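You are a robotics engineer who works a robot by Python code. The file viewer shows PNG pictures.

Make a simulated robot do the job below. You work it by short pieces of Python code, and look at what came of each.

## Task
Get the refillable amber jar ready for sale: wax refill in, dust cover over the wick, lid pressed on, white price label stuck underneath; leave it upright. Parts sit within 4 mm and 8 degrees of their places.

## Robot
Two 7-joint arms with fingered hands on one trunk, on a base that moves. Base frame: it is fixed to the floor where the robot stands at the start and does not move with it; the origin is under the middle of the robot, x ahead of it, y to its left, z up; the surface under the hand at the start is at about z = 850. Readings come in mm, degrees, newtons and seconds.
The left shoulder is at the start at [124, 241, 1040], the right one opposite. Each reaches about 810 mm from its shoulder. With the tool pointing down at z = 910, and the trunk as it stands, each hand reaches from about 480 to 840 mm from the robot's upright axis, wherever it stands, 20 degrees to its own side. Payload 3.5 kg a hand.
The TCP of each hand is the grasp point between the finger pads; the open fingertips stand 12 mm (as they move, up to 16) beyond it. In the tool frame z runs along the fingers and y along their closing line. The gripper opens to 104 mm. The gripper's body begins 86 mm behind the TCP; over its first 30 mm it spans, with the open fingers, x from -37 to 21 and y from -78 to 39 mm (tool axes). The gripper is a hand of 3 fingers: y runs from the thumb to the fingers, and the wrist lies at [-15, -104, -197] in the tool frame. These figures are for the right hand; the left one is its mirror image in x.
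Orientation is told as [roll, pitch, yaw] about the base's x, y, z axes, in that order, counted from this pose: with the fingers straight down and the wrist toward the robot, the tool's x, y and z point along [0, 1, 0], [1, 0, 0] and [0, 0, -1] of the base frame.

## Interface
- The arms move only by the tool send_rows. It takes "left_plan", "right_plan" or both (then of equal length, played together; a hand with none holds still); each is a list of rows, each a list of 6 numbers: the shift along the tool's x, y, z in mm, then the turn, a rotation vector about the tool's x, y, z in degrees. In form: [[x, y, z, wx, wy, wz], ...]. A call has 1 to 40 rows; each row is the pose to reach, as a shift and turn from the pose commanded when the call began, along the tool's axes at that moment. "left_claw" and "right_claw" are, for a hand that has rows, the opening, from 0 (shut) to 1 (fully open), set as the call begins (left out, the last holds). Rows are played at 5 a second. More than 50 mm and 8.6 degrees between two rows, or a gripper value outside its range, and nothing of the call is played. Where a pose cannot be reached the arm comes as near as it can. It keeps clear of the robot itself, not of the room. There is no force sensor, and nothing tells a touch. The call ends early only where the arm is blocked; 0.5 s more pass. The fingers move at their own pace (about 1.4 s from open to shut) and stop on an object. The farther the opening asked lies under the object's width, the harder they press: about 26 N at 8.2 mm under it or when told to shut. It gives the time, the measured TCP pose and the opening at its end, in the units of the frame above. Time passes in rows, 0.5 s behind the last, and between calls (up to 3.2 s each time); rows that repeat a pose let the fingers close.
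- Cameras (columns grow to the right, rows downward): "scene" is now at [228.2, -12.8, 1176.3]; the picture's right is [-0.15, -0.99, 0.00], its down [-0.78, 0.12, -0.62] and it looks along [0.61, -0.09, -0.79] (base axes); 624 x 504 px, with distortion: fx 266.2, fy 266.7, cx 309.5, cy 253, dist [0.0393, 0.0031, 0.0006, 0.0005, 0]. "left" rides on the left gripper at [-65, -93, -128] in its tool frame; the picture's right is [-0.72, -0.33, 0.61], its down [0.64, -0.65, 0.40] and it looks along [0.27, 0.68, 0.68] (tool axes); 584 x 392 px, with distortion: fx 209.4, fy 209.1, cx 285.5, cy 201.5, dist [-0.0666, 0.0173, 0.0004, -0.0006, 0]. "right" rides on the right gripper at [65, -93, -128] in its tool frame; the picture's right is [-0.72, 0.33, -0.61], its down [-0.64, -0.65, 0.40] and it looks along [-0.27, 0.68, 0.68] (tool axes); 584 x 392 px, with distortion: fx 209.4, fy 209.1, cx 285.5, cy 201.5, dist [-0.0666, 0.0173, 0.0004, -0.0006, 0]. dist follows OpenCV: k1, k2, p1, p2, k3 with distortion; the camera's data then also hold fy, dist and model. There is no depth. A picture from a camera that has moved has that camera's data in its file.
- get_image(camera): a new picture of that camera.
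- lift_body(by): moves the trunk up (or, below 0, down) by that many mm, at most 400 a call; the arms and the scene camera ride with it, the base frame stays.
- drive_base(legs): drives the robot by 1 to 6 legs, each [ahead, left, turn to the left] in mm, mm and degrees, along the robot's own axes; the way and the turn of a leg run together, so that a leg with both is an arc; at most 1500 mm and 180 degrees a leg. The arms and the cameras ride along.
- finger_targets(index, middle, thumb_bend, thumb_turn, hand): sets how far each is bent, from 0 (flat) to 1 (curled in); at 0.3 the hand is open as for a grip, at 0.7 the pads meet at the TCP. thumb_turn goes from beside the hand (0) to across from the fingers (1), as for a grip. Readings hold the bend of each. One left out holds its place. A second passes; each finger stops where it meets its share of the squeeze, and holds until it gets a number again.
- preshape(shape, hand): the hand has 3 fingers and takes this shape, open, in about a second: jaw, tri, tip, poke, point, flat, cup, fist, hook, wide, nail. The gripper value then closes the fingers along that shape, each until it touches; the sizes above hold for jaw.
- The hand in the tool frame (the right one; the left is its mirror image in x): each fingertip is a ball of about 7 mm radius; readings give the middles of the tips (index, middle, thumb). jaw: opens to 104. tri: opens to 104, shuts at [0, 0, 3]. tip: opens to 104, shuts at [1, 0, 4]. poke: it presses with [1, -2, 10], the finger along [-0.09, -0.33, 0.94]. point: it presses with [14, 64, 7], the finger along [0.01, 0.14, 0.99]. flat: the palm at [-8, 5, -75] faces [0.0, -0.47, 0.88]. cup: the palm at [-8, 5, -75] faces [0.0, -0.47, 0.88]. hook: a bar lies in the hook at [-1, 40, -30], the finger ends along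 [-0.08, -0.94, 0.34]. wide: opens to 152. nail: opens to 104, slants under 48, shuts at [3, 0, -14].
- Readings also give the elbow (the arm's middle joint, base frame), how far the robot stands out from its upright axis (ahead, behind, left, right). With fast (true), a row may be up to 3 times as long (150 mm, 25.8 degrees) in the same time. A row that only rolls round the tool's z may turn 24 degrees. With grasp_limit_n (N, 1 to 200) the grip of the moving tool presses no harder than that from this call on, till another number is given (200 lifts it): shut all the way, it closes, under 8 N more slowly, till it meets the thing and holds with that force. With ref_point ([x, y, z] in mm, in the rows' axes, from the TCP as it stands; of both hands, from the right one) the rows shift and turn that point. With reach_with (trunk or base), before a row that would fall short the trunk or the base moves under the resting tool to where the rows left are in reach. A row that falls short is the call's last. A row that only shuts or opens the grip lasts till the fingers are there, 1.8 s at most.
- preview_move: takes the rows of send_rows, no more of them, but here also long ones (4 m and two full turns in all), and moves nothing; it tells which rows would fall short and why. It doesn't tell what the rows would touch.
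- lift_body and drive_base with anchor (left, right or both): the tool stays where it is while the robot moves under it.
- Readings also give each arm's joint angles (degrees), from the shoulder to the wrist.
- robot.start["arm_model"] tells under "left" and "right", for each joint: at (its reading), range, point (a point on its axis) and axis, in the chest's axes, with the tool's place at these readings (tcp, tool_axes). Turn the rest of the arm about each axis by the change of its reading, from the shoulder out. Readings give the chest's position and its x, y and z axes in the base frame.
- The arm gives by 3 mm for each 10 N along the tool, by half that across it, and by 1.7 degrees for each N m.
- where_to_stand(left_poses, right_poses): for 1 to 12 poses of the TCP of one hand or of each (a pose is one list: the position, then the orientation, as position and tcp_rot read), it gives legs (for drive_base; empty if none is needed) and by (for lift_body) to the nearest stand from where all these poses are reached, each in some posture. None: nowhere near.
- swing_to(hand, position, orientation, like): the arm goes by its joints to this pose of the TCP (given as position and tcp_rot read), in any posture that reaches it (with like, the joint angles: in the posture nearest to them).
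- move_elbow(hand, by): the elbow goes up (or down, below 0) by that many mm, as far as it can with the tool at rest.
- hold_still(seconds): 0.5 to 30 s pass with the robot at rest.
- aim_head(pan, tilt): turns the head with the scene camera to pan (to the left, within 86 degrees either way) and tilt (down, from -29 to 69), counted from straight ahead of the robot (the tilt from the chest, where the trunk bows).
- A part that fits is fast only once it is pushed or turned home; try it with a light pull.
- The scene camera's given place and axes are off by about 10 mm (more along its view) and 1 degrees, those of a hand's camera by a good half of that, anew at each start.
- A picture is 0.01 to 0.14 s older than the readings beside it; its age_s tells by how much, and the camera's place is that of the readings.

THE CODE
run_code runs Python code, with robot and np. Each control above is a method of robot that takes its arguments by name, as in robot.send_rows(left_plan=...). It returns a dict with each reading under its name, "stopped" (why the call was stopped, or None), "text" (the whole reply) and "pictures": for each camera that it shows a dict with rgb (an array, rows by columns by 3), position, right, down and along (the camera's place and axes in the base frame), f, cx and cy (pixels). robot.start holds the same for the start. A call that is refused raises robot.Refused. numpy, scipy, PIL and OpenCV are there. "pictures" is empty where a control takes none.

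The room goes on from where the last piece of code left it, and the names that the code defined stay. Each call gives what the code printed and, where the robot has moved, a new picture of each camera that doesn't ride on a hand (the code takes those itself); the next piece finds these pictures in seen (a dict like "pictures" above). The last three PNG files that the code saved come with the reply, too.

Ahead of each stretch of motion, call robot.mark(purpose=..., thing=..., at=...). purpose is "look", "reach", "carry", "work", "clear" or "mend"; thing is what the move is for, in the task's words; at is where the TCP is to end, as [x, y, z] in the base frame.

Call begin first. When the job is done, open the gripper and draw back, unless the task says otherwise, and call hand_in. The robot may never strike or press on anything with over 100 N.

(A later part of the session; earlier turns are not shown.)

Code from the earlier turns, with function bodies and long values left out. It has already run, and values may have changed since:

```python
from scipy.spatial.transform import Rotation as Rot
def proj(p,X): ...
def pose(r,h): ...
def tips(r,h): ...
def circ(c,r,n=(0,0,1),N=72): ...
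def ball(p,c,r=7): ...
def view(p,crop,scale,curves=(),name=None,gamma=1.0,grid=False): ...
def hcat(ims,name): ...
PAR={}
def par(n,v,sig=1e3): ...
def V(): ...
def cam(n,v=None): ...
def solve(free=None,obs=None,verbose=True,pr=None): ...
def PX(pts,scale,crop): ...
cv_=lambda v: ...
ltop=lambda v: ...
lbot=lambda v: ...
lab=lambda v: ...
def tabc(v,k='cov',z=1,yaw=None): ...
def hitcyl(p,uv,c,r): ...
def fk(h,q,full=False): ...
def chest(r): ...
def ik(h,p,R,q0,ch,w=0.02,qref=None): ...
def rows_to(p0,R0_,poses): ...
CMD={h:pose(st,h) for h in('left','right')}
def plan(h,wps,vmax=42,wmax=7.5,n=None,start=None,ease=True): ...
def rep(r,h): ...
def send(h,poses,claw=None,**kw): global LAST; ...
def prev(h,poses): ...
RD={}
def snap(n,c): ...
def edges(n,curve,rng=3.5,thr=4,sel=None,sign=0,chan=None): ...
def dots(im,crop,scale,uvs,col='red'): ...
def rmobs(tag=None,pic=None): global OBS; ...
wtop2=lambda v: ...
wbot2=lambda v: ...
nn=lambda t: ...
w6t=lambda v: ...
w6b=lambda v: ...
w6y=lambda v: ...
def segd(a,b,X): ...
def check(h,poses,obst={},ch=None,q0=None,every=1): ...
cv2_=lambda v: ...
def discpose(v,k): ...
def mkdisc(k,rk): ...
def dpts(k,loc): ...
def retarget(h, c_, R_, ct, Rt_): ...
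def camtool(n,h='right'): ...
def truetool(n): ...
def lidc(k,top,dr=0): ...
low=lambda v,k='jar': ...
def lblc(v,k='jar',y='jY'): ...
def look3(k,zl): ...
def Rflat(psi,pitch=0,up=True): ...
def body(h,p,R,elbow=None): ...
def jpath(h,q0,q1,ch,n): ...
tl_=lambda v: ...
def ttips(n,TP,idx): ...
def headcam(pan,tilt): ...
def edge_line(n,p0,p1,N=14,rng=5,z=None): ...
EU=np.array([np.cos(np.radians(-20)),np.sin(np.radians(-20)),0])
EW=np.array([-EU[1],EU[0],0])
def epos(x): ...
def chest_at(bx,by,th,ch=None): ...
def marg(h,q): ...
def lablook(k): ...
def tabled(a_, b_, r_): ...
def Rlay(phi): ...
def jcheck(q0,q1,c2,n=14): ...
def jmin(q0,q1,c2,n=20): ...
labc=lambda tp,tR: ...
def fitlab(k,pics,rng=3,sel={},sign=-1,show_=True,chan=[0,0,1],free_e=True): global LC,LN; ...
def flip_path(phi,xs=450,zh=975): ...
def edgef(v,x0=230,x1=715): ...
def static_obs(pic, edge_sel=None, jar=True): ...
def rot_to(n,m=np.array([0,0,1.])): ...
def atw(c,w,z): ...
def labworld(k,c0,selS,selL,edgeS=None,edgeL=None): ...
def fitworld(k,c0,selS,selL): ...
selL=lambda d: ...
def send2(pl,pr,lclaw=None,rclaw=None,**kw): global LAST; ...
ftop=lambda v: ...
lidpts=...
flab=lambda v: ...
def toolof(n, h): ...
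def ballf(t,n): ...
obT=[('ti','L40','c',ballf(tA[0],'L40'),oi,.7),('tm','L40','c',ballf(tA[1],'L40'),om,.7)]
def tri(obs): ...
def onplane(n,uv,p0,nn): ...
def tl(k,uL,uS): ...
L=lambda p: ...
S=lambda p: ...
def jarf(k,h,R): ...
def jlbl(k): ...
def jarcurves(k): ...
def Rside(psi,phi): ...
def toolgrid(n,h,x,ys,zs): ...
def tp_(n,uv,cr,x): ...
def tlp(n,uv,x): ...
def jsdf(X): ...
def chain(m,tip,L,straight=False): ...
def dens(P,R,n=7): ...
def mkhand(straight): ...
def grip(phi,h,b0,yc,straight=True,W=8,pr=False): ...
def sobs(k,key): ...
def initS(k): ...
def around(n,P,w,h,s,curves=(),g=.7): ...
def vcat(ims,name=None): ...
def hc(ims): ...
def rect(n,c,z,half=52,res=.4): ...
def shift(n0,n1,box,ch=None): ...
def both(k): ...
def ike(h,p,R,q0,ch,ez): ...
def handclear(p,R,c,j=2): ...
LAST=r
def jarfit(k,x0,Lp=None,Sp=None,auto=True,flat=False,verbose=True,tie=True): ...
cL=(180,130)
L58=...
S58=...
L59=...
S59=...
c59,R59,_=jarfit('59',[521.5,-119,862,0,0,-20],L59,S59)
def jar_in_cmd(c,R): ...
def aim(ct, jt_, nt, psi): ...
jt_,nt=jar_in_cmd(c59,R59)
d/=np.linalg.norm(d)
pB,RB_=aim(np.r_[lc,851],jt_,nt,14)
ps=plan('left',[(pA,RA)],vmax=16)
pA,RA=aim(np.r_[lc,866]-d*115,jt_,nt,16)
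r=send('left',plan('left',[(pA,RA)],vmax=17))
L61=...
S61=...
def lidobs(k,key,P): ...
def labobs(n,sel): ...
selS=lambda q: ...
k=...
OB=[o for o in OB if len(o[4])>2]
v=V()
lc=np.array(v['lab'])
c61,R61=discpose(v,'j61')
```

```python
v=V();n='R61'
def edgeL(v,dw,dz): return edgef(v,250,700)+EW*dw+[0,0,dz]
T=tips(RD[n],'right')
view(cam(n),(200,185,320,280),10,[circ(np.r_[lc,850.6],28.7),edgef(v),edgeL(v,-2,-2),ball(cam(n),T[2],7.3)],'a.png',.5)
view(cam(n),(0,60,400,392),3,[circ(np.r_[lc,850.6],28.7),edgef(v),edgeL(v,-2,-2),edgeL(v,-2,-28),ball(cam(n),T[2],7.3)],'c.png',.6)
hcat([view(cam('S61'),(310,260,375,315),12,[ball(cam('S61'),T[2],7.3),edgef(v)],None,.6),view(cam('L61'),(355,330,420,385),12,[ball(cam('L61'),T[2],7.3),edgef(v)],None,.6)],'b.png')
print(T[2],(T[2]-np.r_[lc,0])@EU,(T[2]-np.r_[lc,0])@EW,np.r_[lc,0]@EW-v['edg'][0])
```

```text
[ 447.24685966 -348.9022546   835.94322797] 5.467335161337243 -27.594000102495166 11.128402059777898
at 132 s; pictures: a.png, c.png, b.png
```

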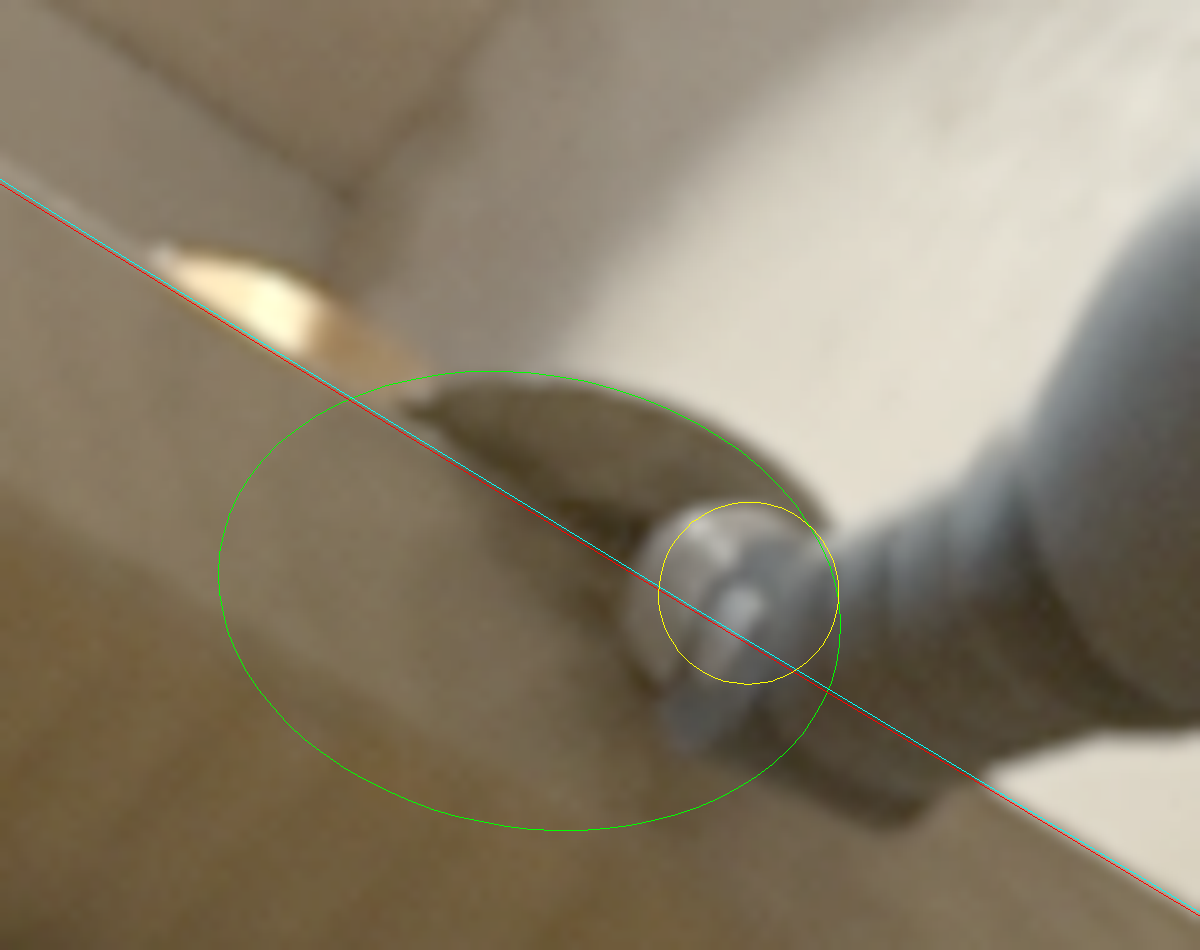

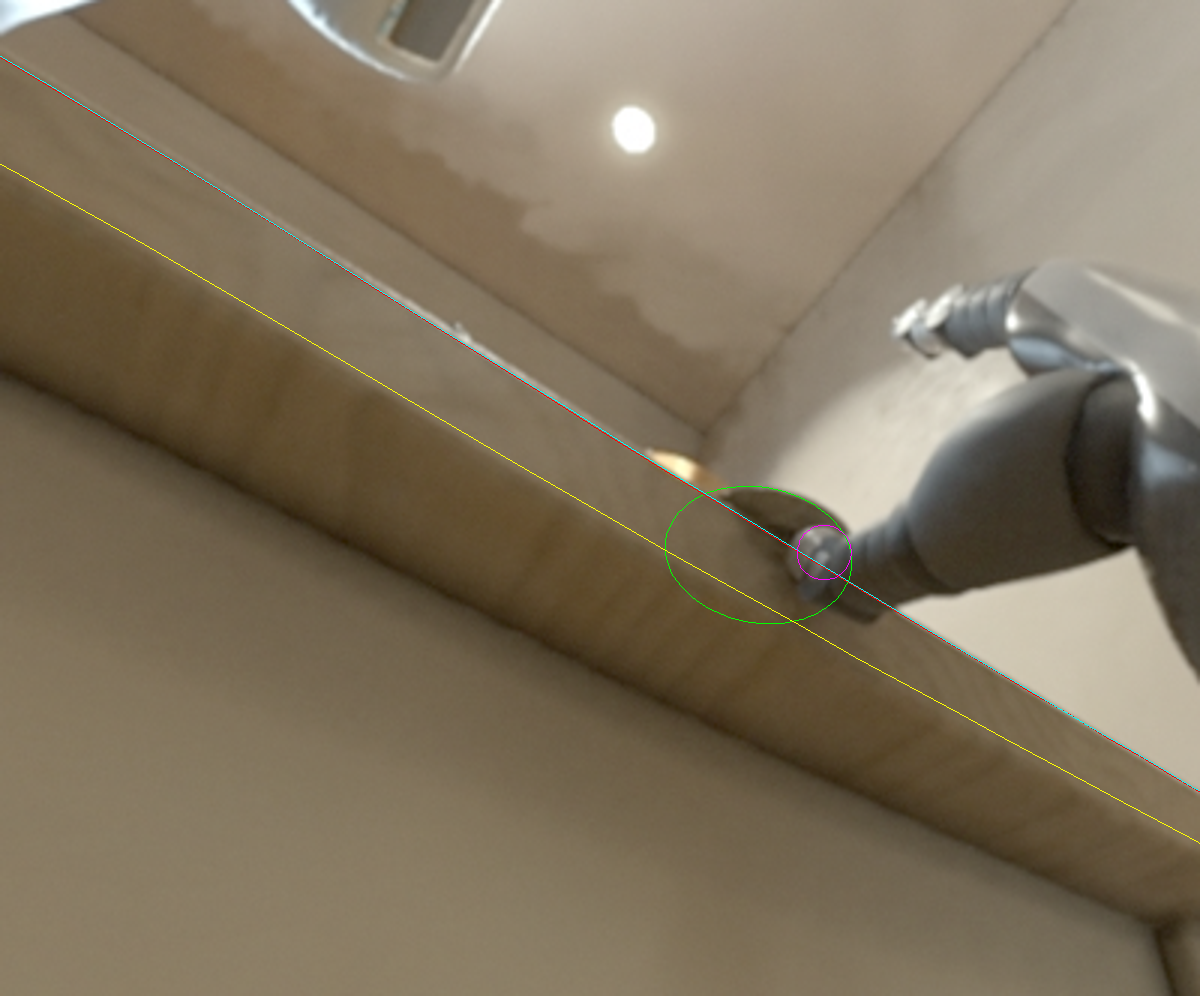

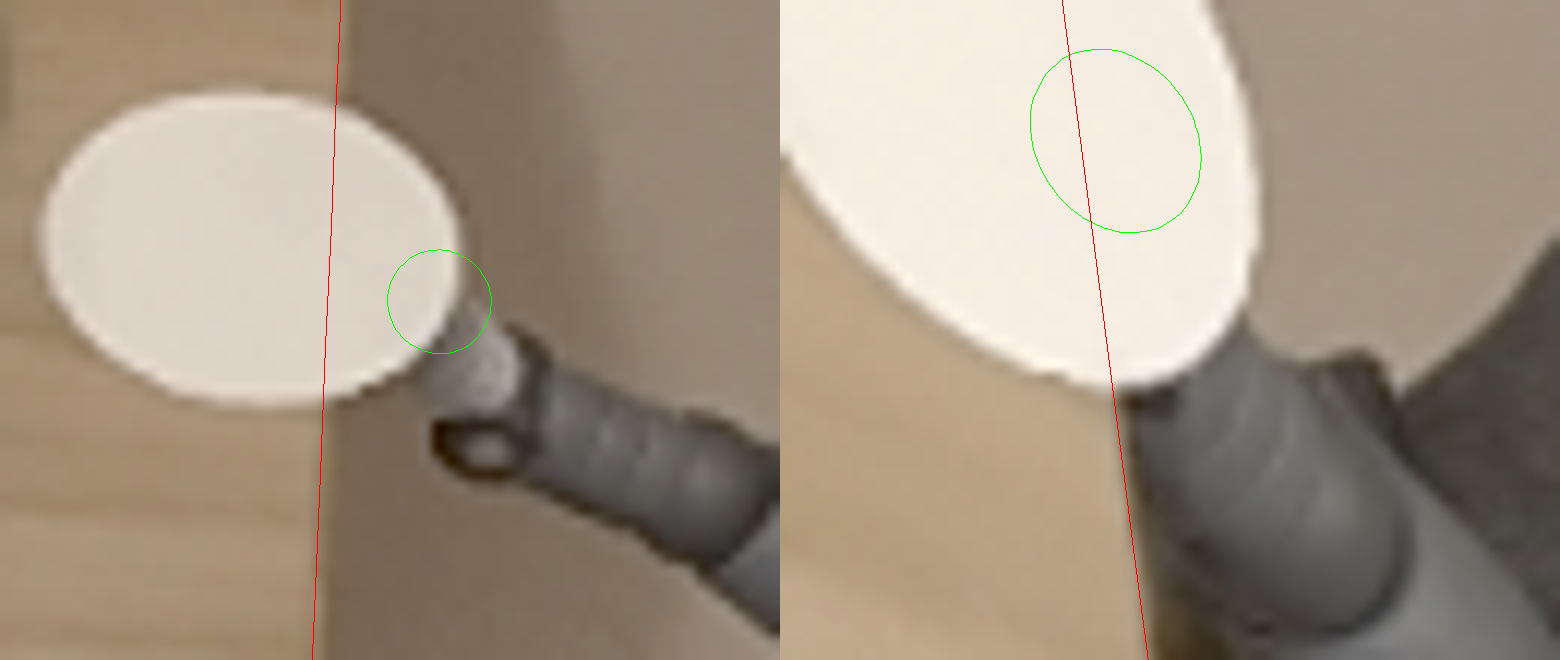

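```python
pl0,Rl0=CMD['left']
dj=np.r_[lc,0]-np.r_[(c61[:2]+[486.5,-212.0])/2,0]
pl1=pl0+dj+[0,0,-3]
TH=np.array([-0.4,-6.5,3.2]);pr0,Rr0=CMD['right'];thc=pr0+Rr0@TH
Rr1=Rot.from_rotvec(EU*np.radians(5)).as_matrix()@Rr0;th1=thc-5*EU+2*EW+[0,0,-.5]
pr=plan('right',[(th1-Rr1@TH,Rr1)],n=4)
pl=plan('left',[(pl1,Rl0)],vmax=17)
check('left',pl,every=4);prev('right',pr)
r=send2(pl,pr)
k='62';snap('L'+k,'left');snap('S'+k,'scene');snap('R'+k,'right');initS(k)
par('j62',[*lc,862.5,0,0,-26]);v=V()
view(cam('L'+k),(180,130,420,392),4,jarcurves('j62')+[edgef(v)],'a.png',.8);
view(cam('S'+k),(220,180,440,350),5.5,jarcurves('j62')+[edgef(v)],'b.png',.8);
view(cam('R'+k),(120,90,380,320),5,[],'c.png',.55);
```

```text
0 [ 487. -216.  911.] [-66.  -1.  16.] q [ 93.  38. -89. 128.   9. -58. 152.] e 0.0 0.0 {'card': (80, 'fore'), 'table': (41, 'fing'), 'wall': (229, 'fing')}
4 [ 468. -273.  910.] [-66.  -1.  16.] q [ 92.  26. -89. 126.   7. -68. 153.] e 0.0 0.0 {'card': (65, 'fore'), 'table': (39, 'fing'), 'wall': (226, 'fing')}
8 [ 454. -318.  909.] [-66.  -1.  16.] q [ 92.  16. -90. 122.   6. -73. 154.] e 0.0 0.0 {'card': (48, 'fore'), 'table': (38, 'fing'), 'wall': (225, 'fing')}
every row is in reach
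right fingertips at the last pose, as now bent (base frame): [[426.0, -390.0, 910.0], [442.0, -416.0, 926.0], [443.0, -344.0, 835.0]]
t 133.7 stopped None chest [39.9, -189.4, 1044.6]
left pos [ 453.8 -317.4  908. ] rpy [-66.4, -0.8, 16.0] err [-0.6  0.4 -0.6] [0.1 0.1 0. ] w 113.1 tips [[-4.6, 61.0, 1.1], [12.3, 59.8, 3.1], [1.5, -69.0, -3.1]] bend [0.3, 0.29, 0.1, 0.97] q [85.4, 15.9, -84.6, 121.7, 4.3, -73.6, 147.8] elbow [339.0, 107.8, 931.4]
right pos [ 441.8 -350.6  839.4] rpy [169.9, -64.1, -96.1] err [ 1.  -0.3 -0.5] [-0.1  0.1  0.2] w 74.5 tips [[10.3, 81.2, -10.2], [-12.1, 105.4, -20.4], [-0.4, -6.5, 3.2]] bend [0.12, 0.0, 0.86, 1.0] q [61.0, 37.3, -92.6, 66.5, -128.8, -105.4, -150.5] elbow [238.7, -590.1, 855.2]
at 134 s; pictures: scene, a.png, b.png, c.png
```

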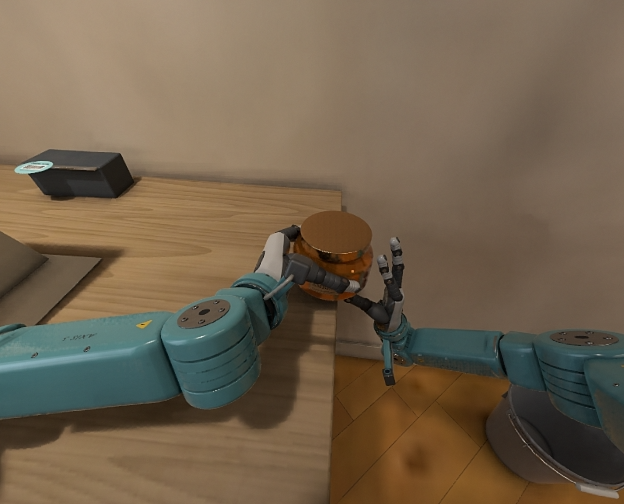

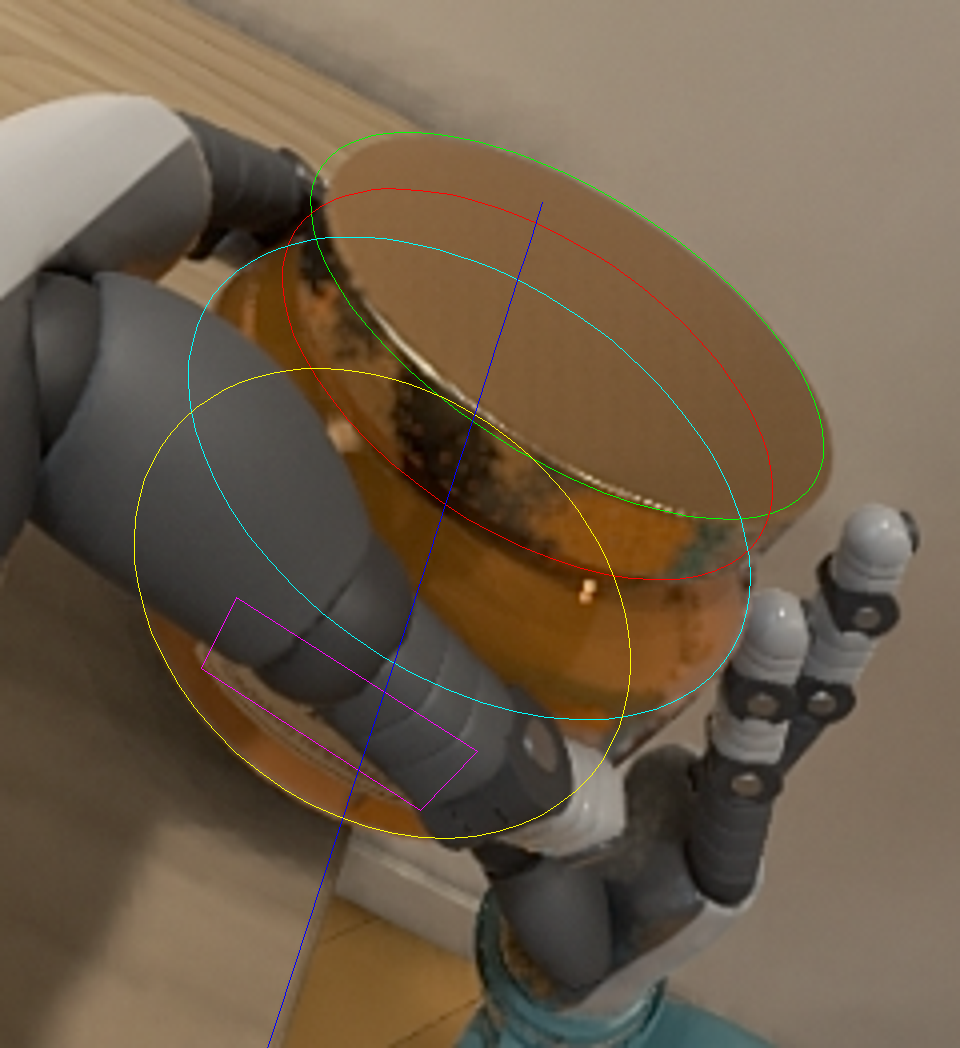

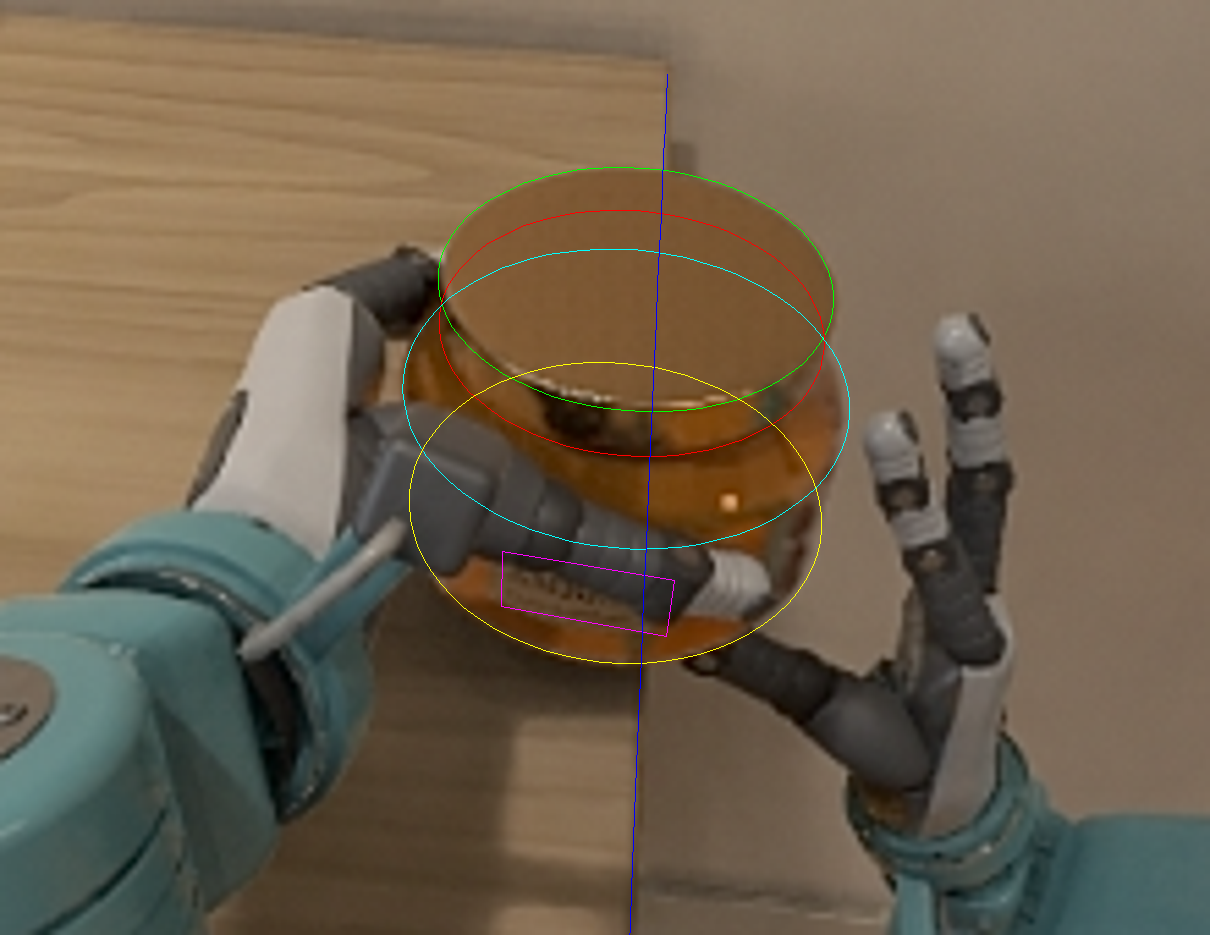

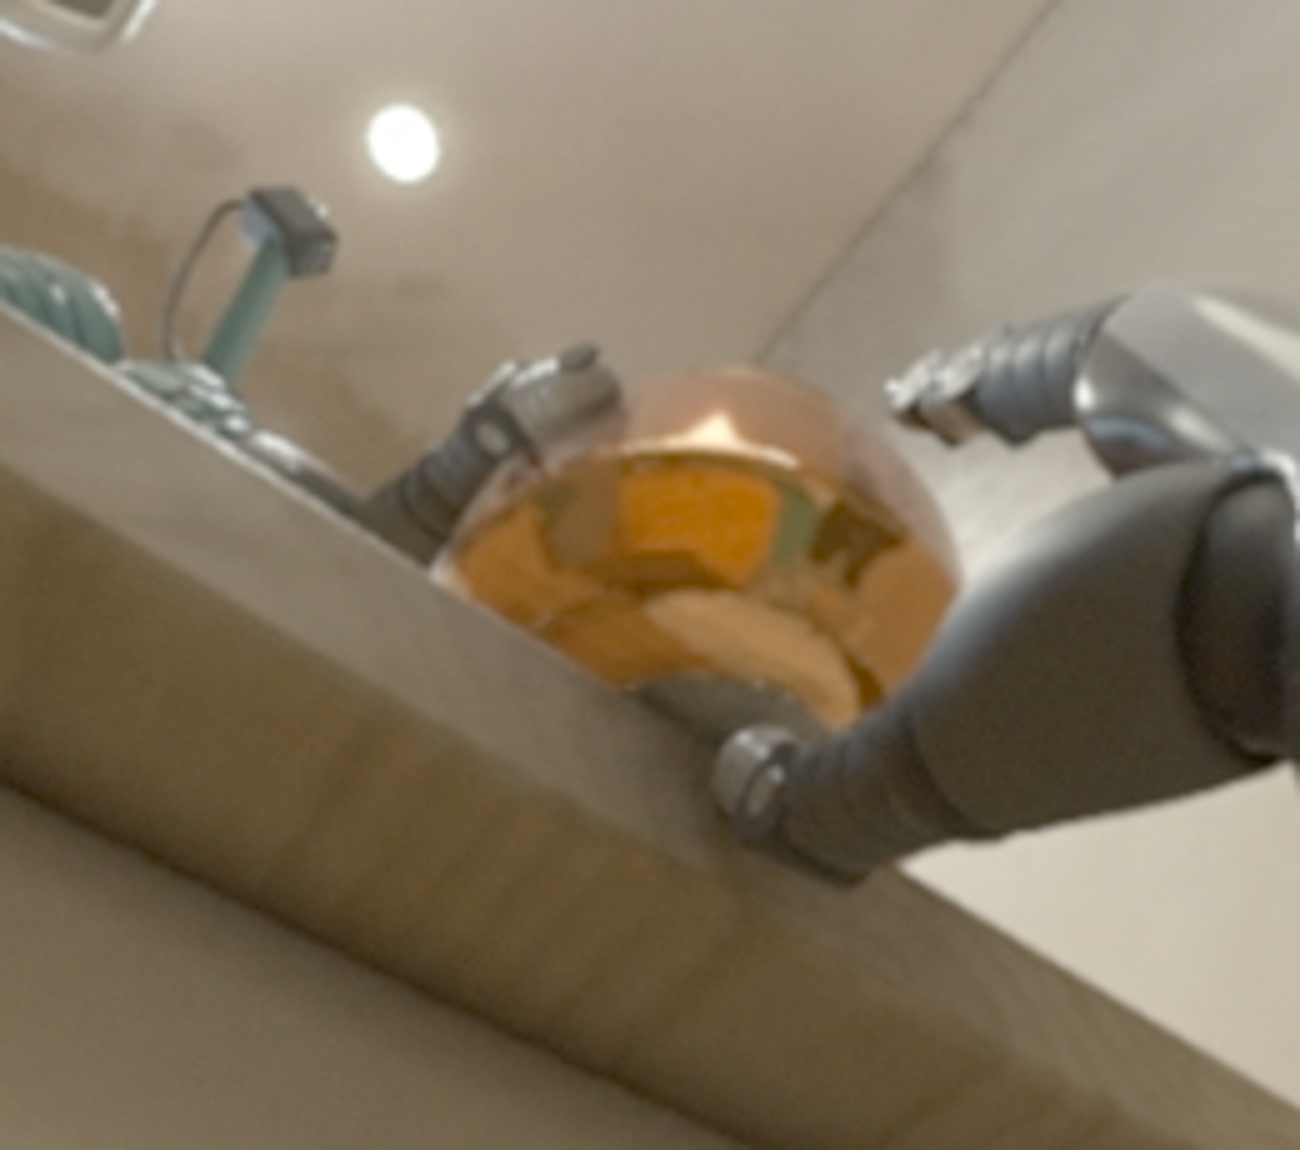

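```python
v=V()
view(cam('R62'),(195,155,325,265),10,[],'c.png',.5);
view(cam('R62'),(195,155,325,265),10,[circ(*flab(v)),edgef(v),circ(*jarf('j62',0,41)(v)),circ(*jarf('j62',0,46)(v)),circ(*jarf('j62',12,60)(v)),circ(*jarf('j62',57,60)(v))],'a.png',.5);
```

```text
at 134 s; pictures: c.png, a.png
```

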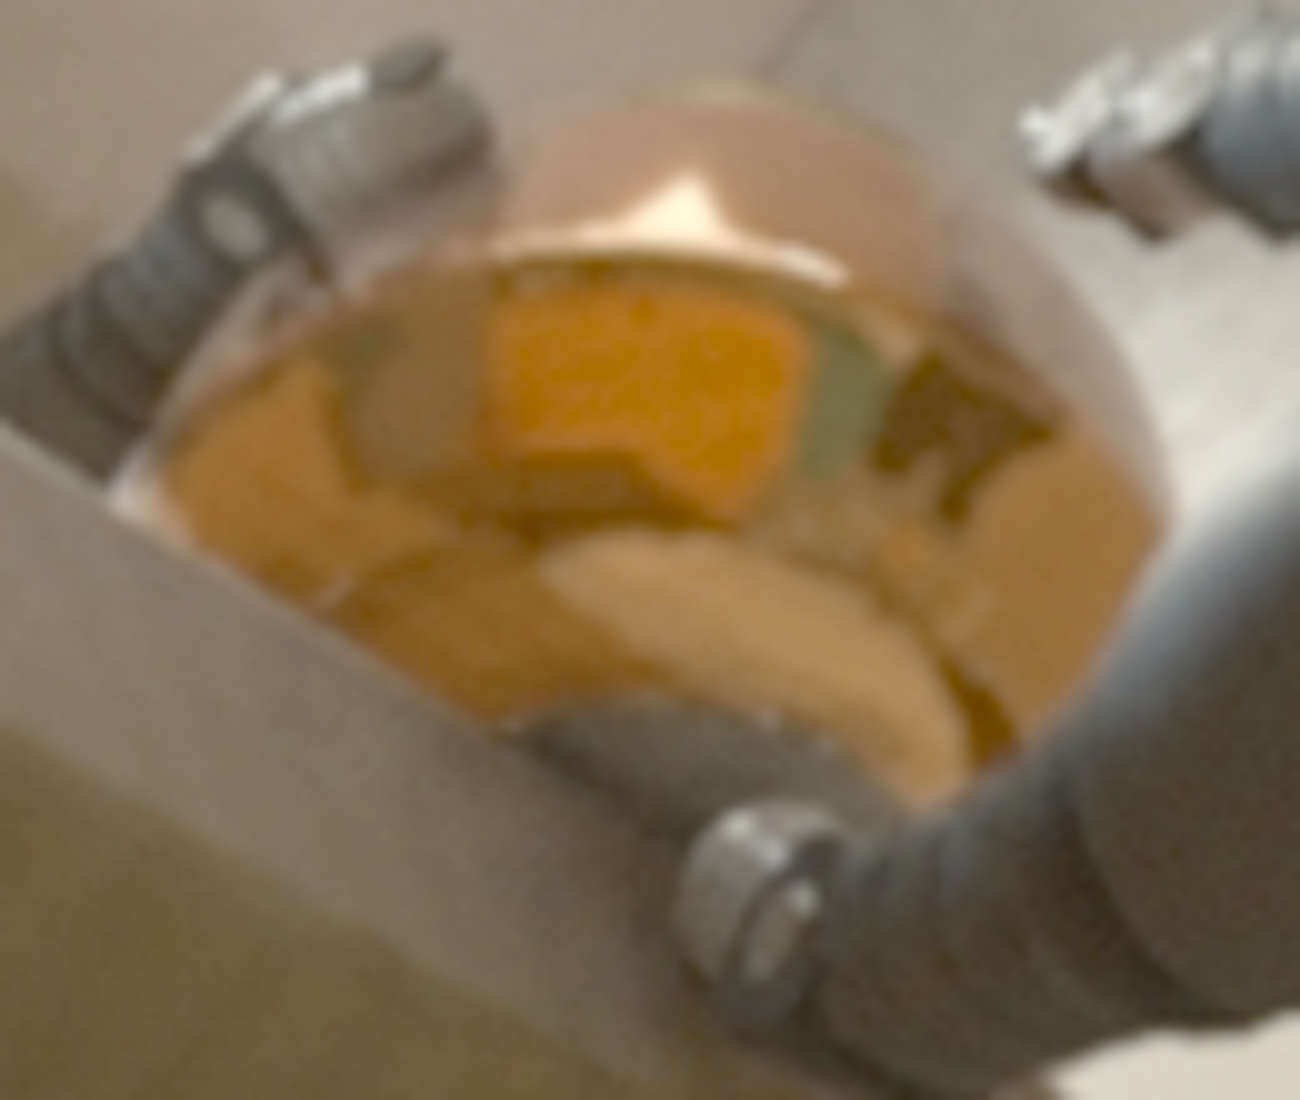

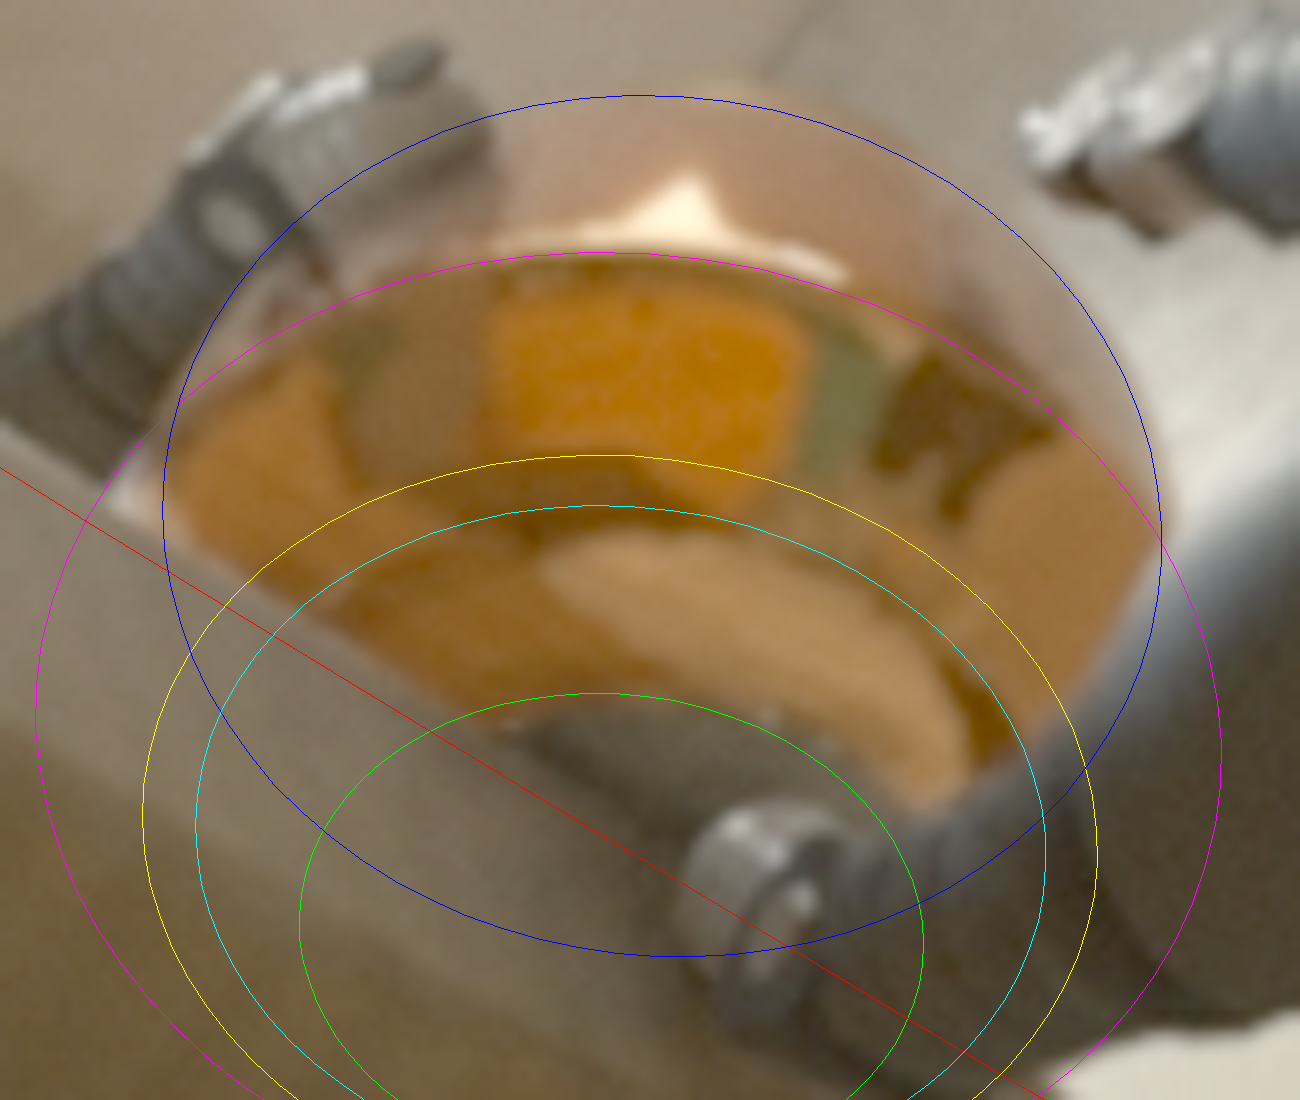

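```python
cR=(195,155)
R62={'lab':PX([(520,735),(580,712),(650,698),(720,700),(790,722),(850,760),(895,805)],10,cR),
     'in':PX([(335,605),(400,565),(480,538),(560,528),(650,524),(740,536),(830,572),(900,612),(965,668),(1012,738)],10,cR),
     'ch':PX([(170,440),(235,375),(320,322),(420,277),(520,257),(640,255),(760,268),(860,298),(960,345),(1060,415),(1140,495)],10,cR),
     'side':PX([(135,465),(190,375)],10,cR),'sh':PX([(560,105),(680,90),(800,103),(920,160),(1040,255),(1120,370),(1165,480)],10,cR)}
L62={'top':PX([(327,205),(357,150),(440,135),(600,175),(745,285),(831,440),(806,497),(715,518),(640,500),(540,453),(450,395),(374,320)],4,cL),'bot':PX([(480,525),(560,563),(645,580),(720,572)],4,cL)}
S62={'top':PX([(442,275),(480,210),(560,175),(640,168),(740,190),(810,240),(836,305),(810,365),(740,400),(660,408),(570,392),(490,352)],5.5,(220,180)),'bot':PX([(560,440),(650,455),(730,445)],5.5,(220,180))}
par('rIn',39.5,2);par('rCh',59.3,1);par('hCh',12,2.5);par('hSh',57,3)
def Robs(k,key,P):
    n='R'+k;v=V();ob=[('lab',n,'c',lambda v:(np.r_[v['lab'],850.8],v['labRa']),P['lab'],.6)] if 'lab' in P else []
    ob+=[('in',n,'c',lambda v:jarf(key,.5,v['rIn'])(v),P['in'],.7),('ch',n,'c',lambda v:jarf(key,v['hCh'],v['rCh'])(v),P['ch'],.8),('sh',n,'c',lambda v:jarf(key,v['hSh'],60)(v),P['sh'],1.)]
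    ob+=[('edge',n,'l',lambda v:edgef(v,200,740)+EW*(-1.2)+[0,0,-.5],P['edge'],.7)]
    return ob
R62['edge']=np.vstack([PX([(0,425),(110,510),(300,612),(490,735),(1060,1078)],10,cR)])
view(cam('R62'),(0,60,400,392),3,[edgef(v)],'c.png',.6)
PAR['e_R62'][2]=np.array([2.5,2.5,2.5,.3,.3,.3])
PAR['j62'][2]=np.array([20,20,20,15,15,.01])
OB=lidobs('62','j62',{'L':L62,'S':S62})+Robs('62','j62',R62)+static_obs('S62',lambda q:q[1]>330 or q[1]<203,jar=False)
for it in range(2):
    OB=lidobs('62','j62',{'L':L62,'S':S62})+Robs('62','j62',R62)+static_obs('S62',lambda q:q[1]>330 or q[1]<203,jar=False)
    solve(free=['j62','e_L62','e_S62','e_R62','rIn','rCh','hCh','hSh'],obs=OB,verbose=it==1)
v=V();c62,Rj=discpose(v,'j62');dd=c62-np.r_[lc,850.4];print('jar-label',dd.round(1),'u',(dd@EU).round(1),'w',(dd@EW).round(1))
def Rcurves(key):
    v=V();return [circ(np.r_[v['lab'],850.8],v['labRa']),edgef(v)+EW*(-1.2)+[0,0,-.5],circ(*jarf(key,.5,v['rIn'])(v)),circ(*jarf(key,v['hCh'],v['rCh'])(v)),circ(*jarf(key,v['hSh'],60)(v))]
view(cam('R62'),(195,155,325,265),10,Rcurves('j62'),'a.png',.5);
view(cam('S62'),(280,195,400,310),9,jarcurves('j62'),'b.png',.7);
```

```text
e_L62 [-1.44  0.04 -1.41 -0.01 -0.06  0.04] +- [0.5 0.6 0.8 0.1 0.1 0.1]
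e_S62 [-0.32  0.9   0.6  -0.05 -0.18 -0.05] +- [0.4 0.6 0.7 0.  0.  0. ]
e_R62 [-3.04 -0.29 -2.98  0.03  0.1   0.08] +- [1.1 1.  1.7 0.3 0.3 0.2]
j62 [ 4.4977e+02 -3.2030e+02  8.6222e+02  5.0000e-01  8.2000e-01 -2.6000e+01] +- [0.6 0.4 0.7 0.2 0.2 0. ]
rIn [38.87] +- [0.5]
rCh [59.5] +- [0.6]
hCh [12.41] +- [1.6]
hSh [57.1] +- [2.1]
big res: [('top', 'L62', 1.58), ('lab', 'R62', 0.93)]
jar-label [-1.8  0.8 11.8] u -1.9 w 0.1
at 134 s; pictures: c.png, a.png, b.png
```

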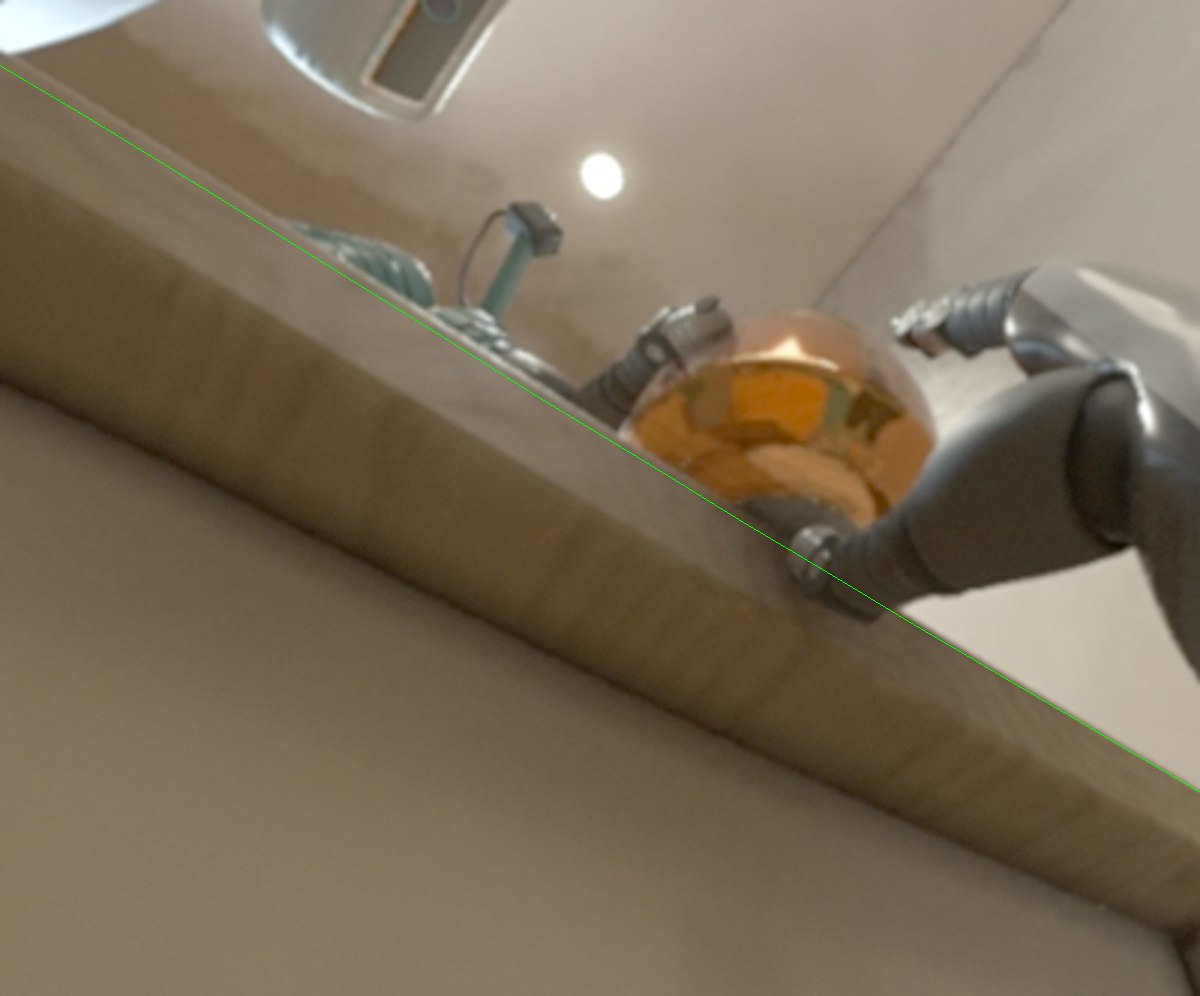

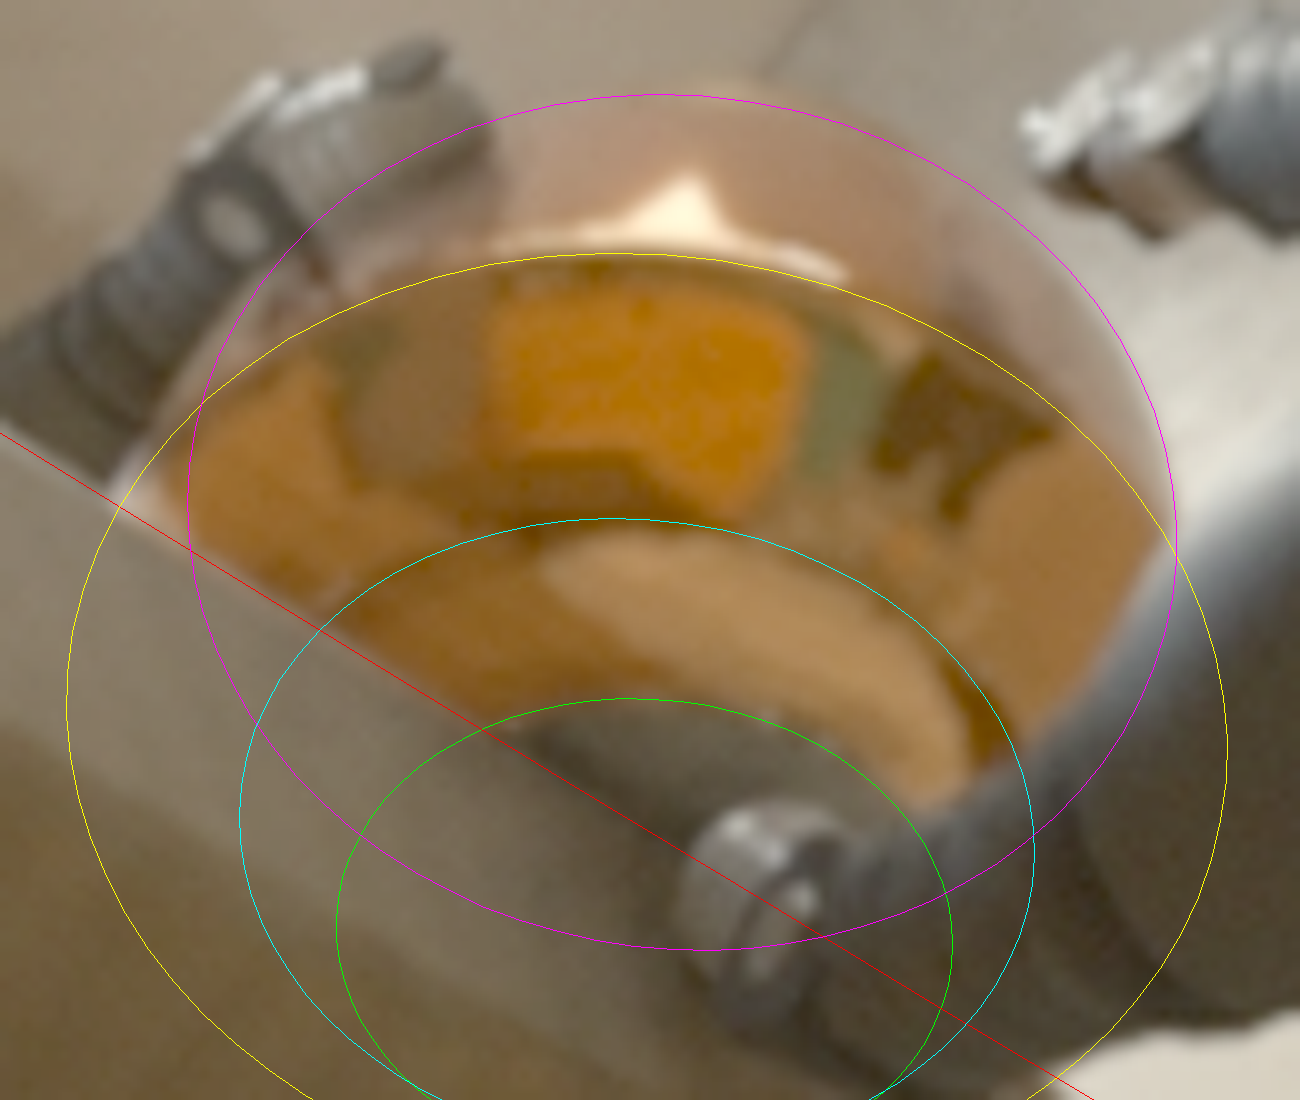

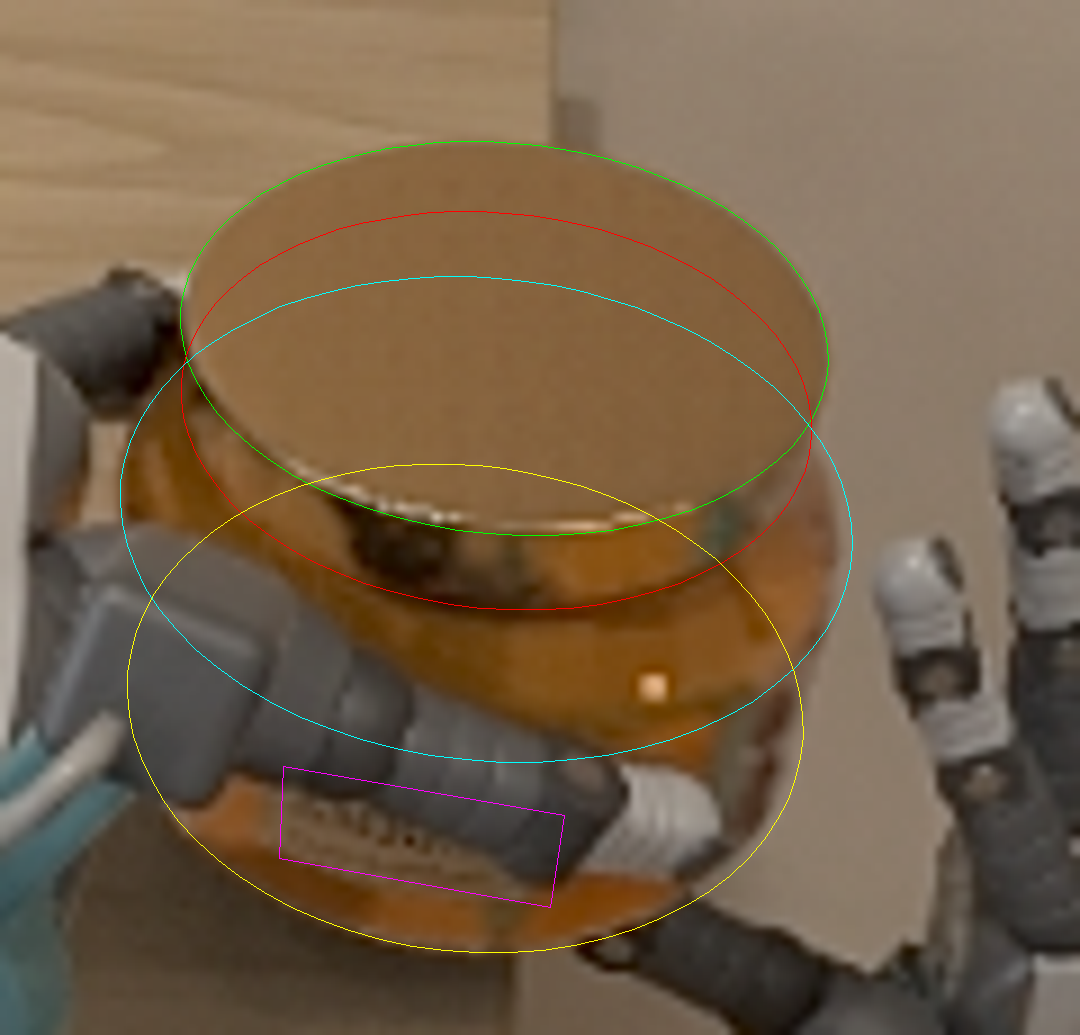

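```python
tp,tR=toolof('R62','right');th=tp+tR@TH;dd=th-np.r_[lc,850.4];print('thumb by picture: u',(dd@EU).round(1),'w',(dd@EW).round(1),'z',dd[2].round(1))
dd=tips(LAST,'right')[2]-np.r_[lc,850.4];print('thumb by reading: u',(dd@EU).round(1),'w',(dd@EW).round(1),'z',dd[2].round(1))
r=robot.move_elbow(hand='left',by=35);LAST=r;print(r['time_s'],r['stopped']);rep(r,'left')
pl1,Rl0=CMD['left'];pl2=pl1+1.3*EU
r=send('left',[(pl2+[0,0,z],Rl0) for z in(-3,-7,-10,-12.5,-14)]);rep(r,'right')
k='63';snap('L'+k,'left');snap('S'+k,'scene');snap('R'+k,'right');initS(k)
par('j63',[*lc,850.4,0,0,-26]);v=V()
PAR['e_R63'][0]=PAR['e_R62'][0].copy();PAR['e_R63'][1]=PAR['e_R62'][0].copy()
view(cam('R'+k),(195,155,325,265),10,[],'c.png',.5);
view(cam('R'+k),(195,155,325,265),10,Rcurves('j63'),'a.png',.5);
hcat([view(cam('L'+k),(180,130,420,392),3.5,jarcurves('j63'),None,.8),view(cam('S'+k),(280,195,400,320),7.5,jarcurves('j63'),None,.7)],'b.png')
```

```text
thumb by picture: u -2.8 w -24.9 z -17.9
thumb by reading: u 0.5 w -25.4 z -15.5
134.6 None
left pos [ 453.8 -317.3  907.5] rpy [-66.5, -0.6, 16.1] err [-0.6  0.5 -1.1] [-0.1  0.2  0.1] w 113.1 tips [[-4.6, 61.0, 1.1], [12.3, 59.8, 3.1], [1.5, -69.0, -3.1]] bend [0.3, 0.29, 0.1, 0.97] q [91.3, 16.2, -90.0, 121.7, 5.3, -72.9, 154.3] elbow [345.9, 109.8, 959.7]
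t 135.7 stopped None chest [39.9, -189.2, 1044.4] [-64.3, -188.2, -0.0]
left pos [ 454.9 -318.5  895.3] rpy [-66.3, -0.8, 16.1] err [-0.7 -0.2  0.7] [0.1 0.1 0.1] w 113.1 tips [[-4.6, 61.0, 1.1], [12.3, 59.8, 3.1], [1.5, -69.0, -3.1]] bend [0.3, 0.3, 0.1, 0.97] q [83.7, 16.1, -85.3, 120.8, 2.1, -72.3, 148.0] elbow [330.1, 105.4, 920.3]
right pos [ 441.8 -350.6  839.5] rpy [169.9, -64.1, -96.1] err [ 1.  -0.3 -0.4] [-0.1  0.1  0.2] w 75.4 tips [[10.4, 81.7, -9.7], [-12.1, 105.4, -20.4], [-0.4, -6.5, 3.2]] bend [0.12, 0.0, 0.86, 1.0] q [61.0, 37.4, -92.6, 66.6, -128.8, -105.3, -150.5] elbow [238.7, -590.1, 855.2]
at 136 s; pictures: scene, c.png, a.png, b.png
```

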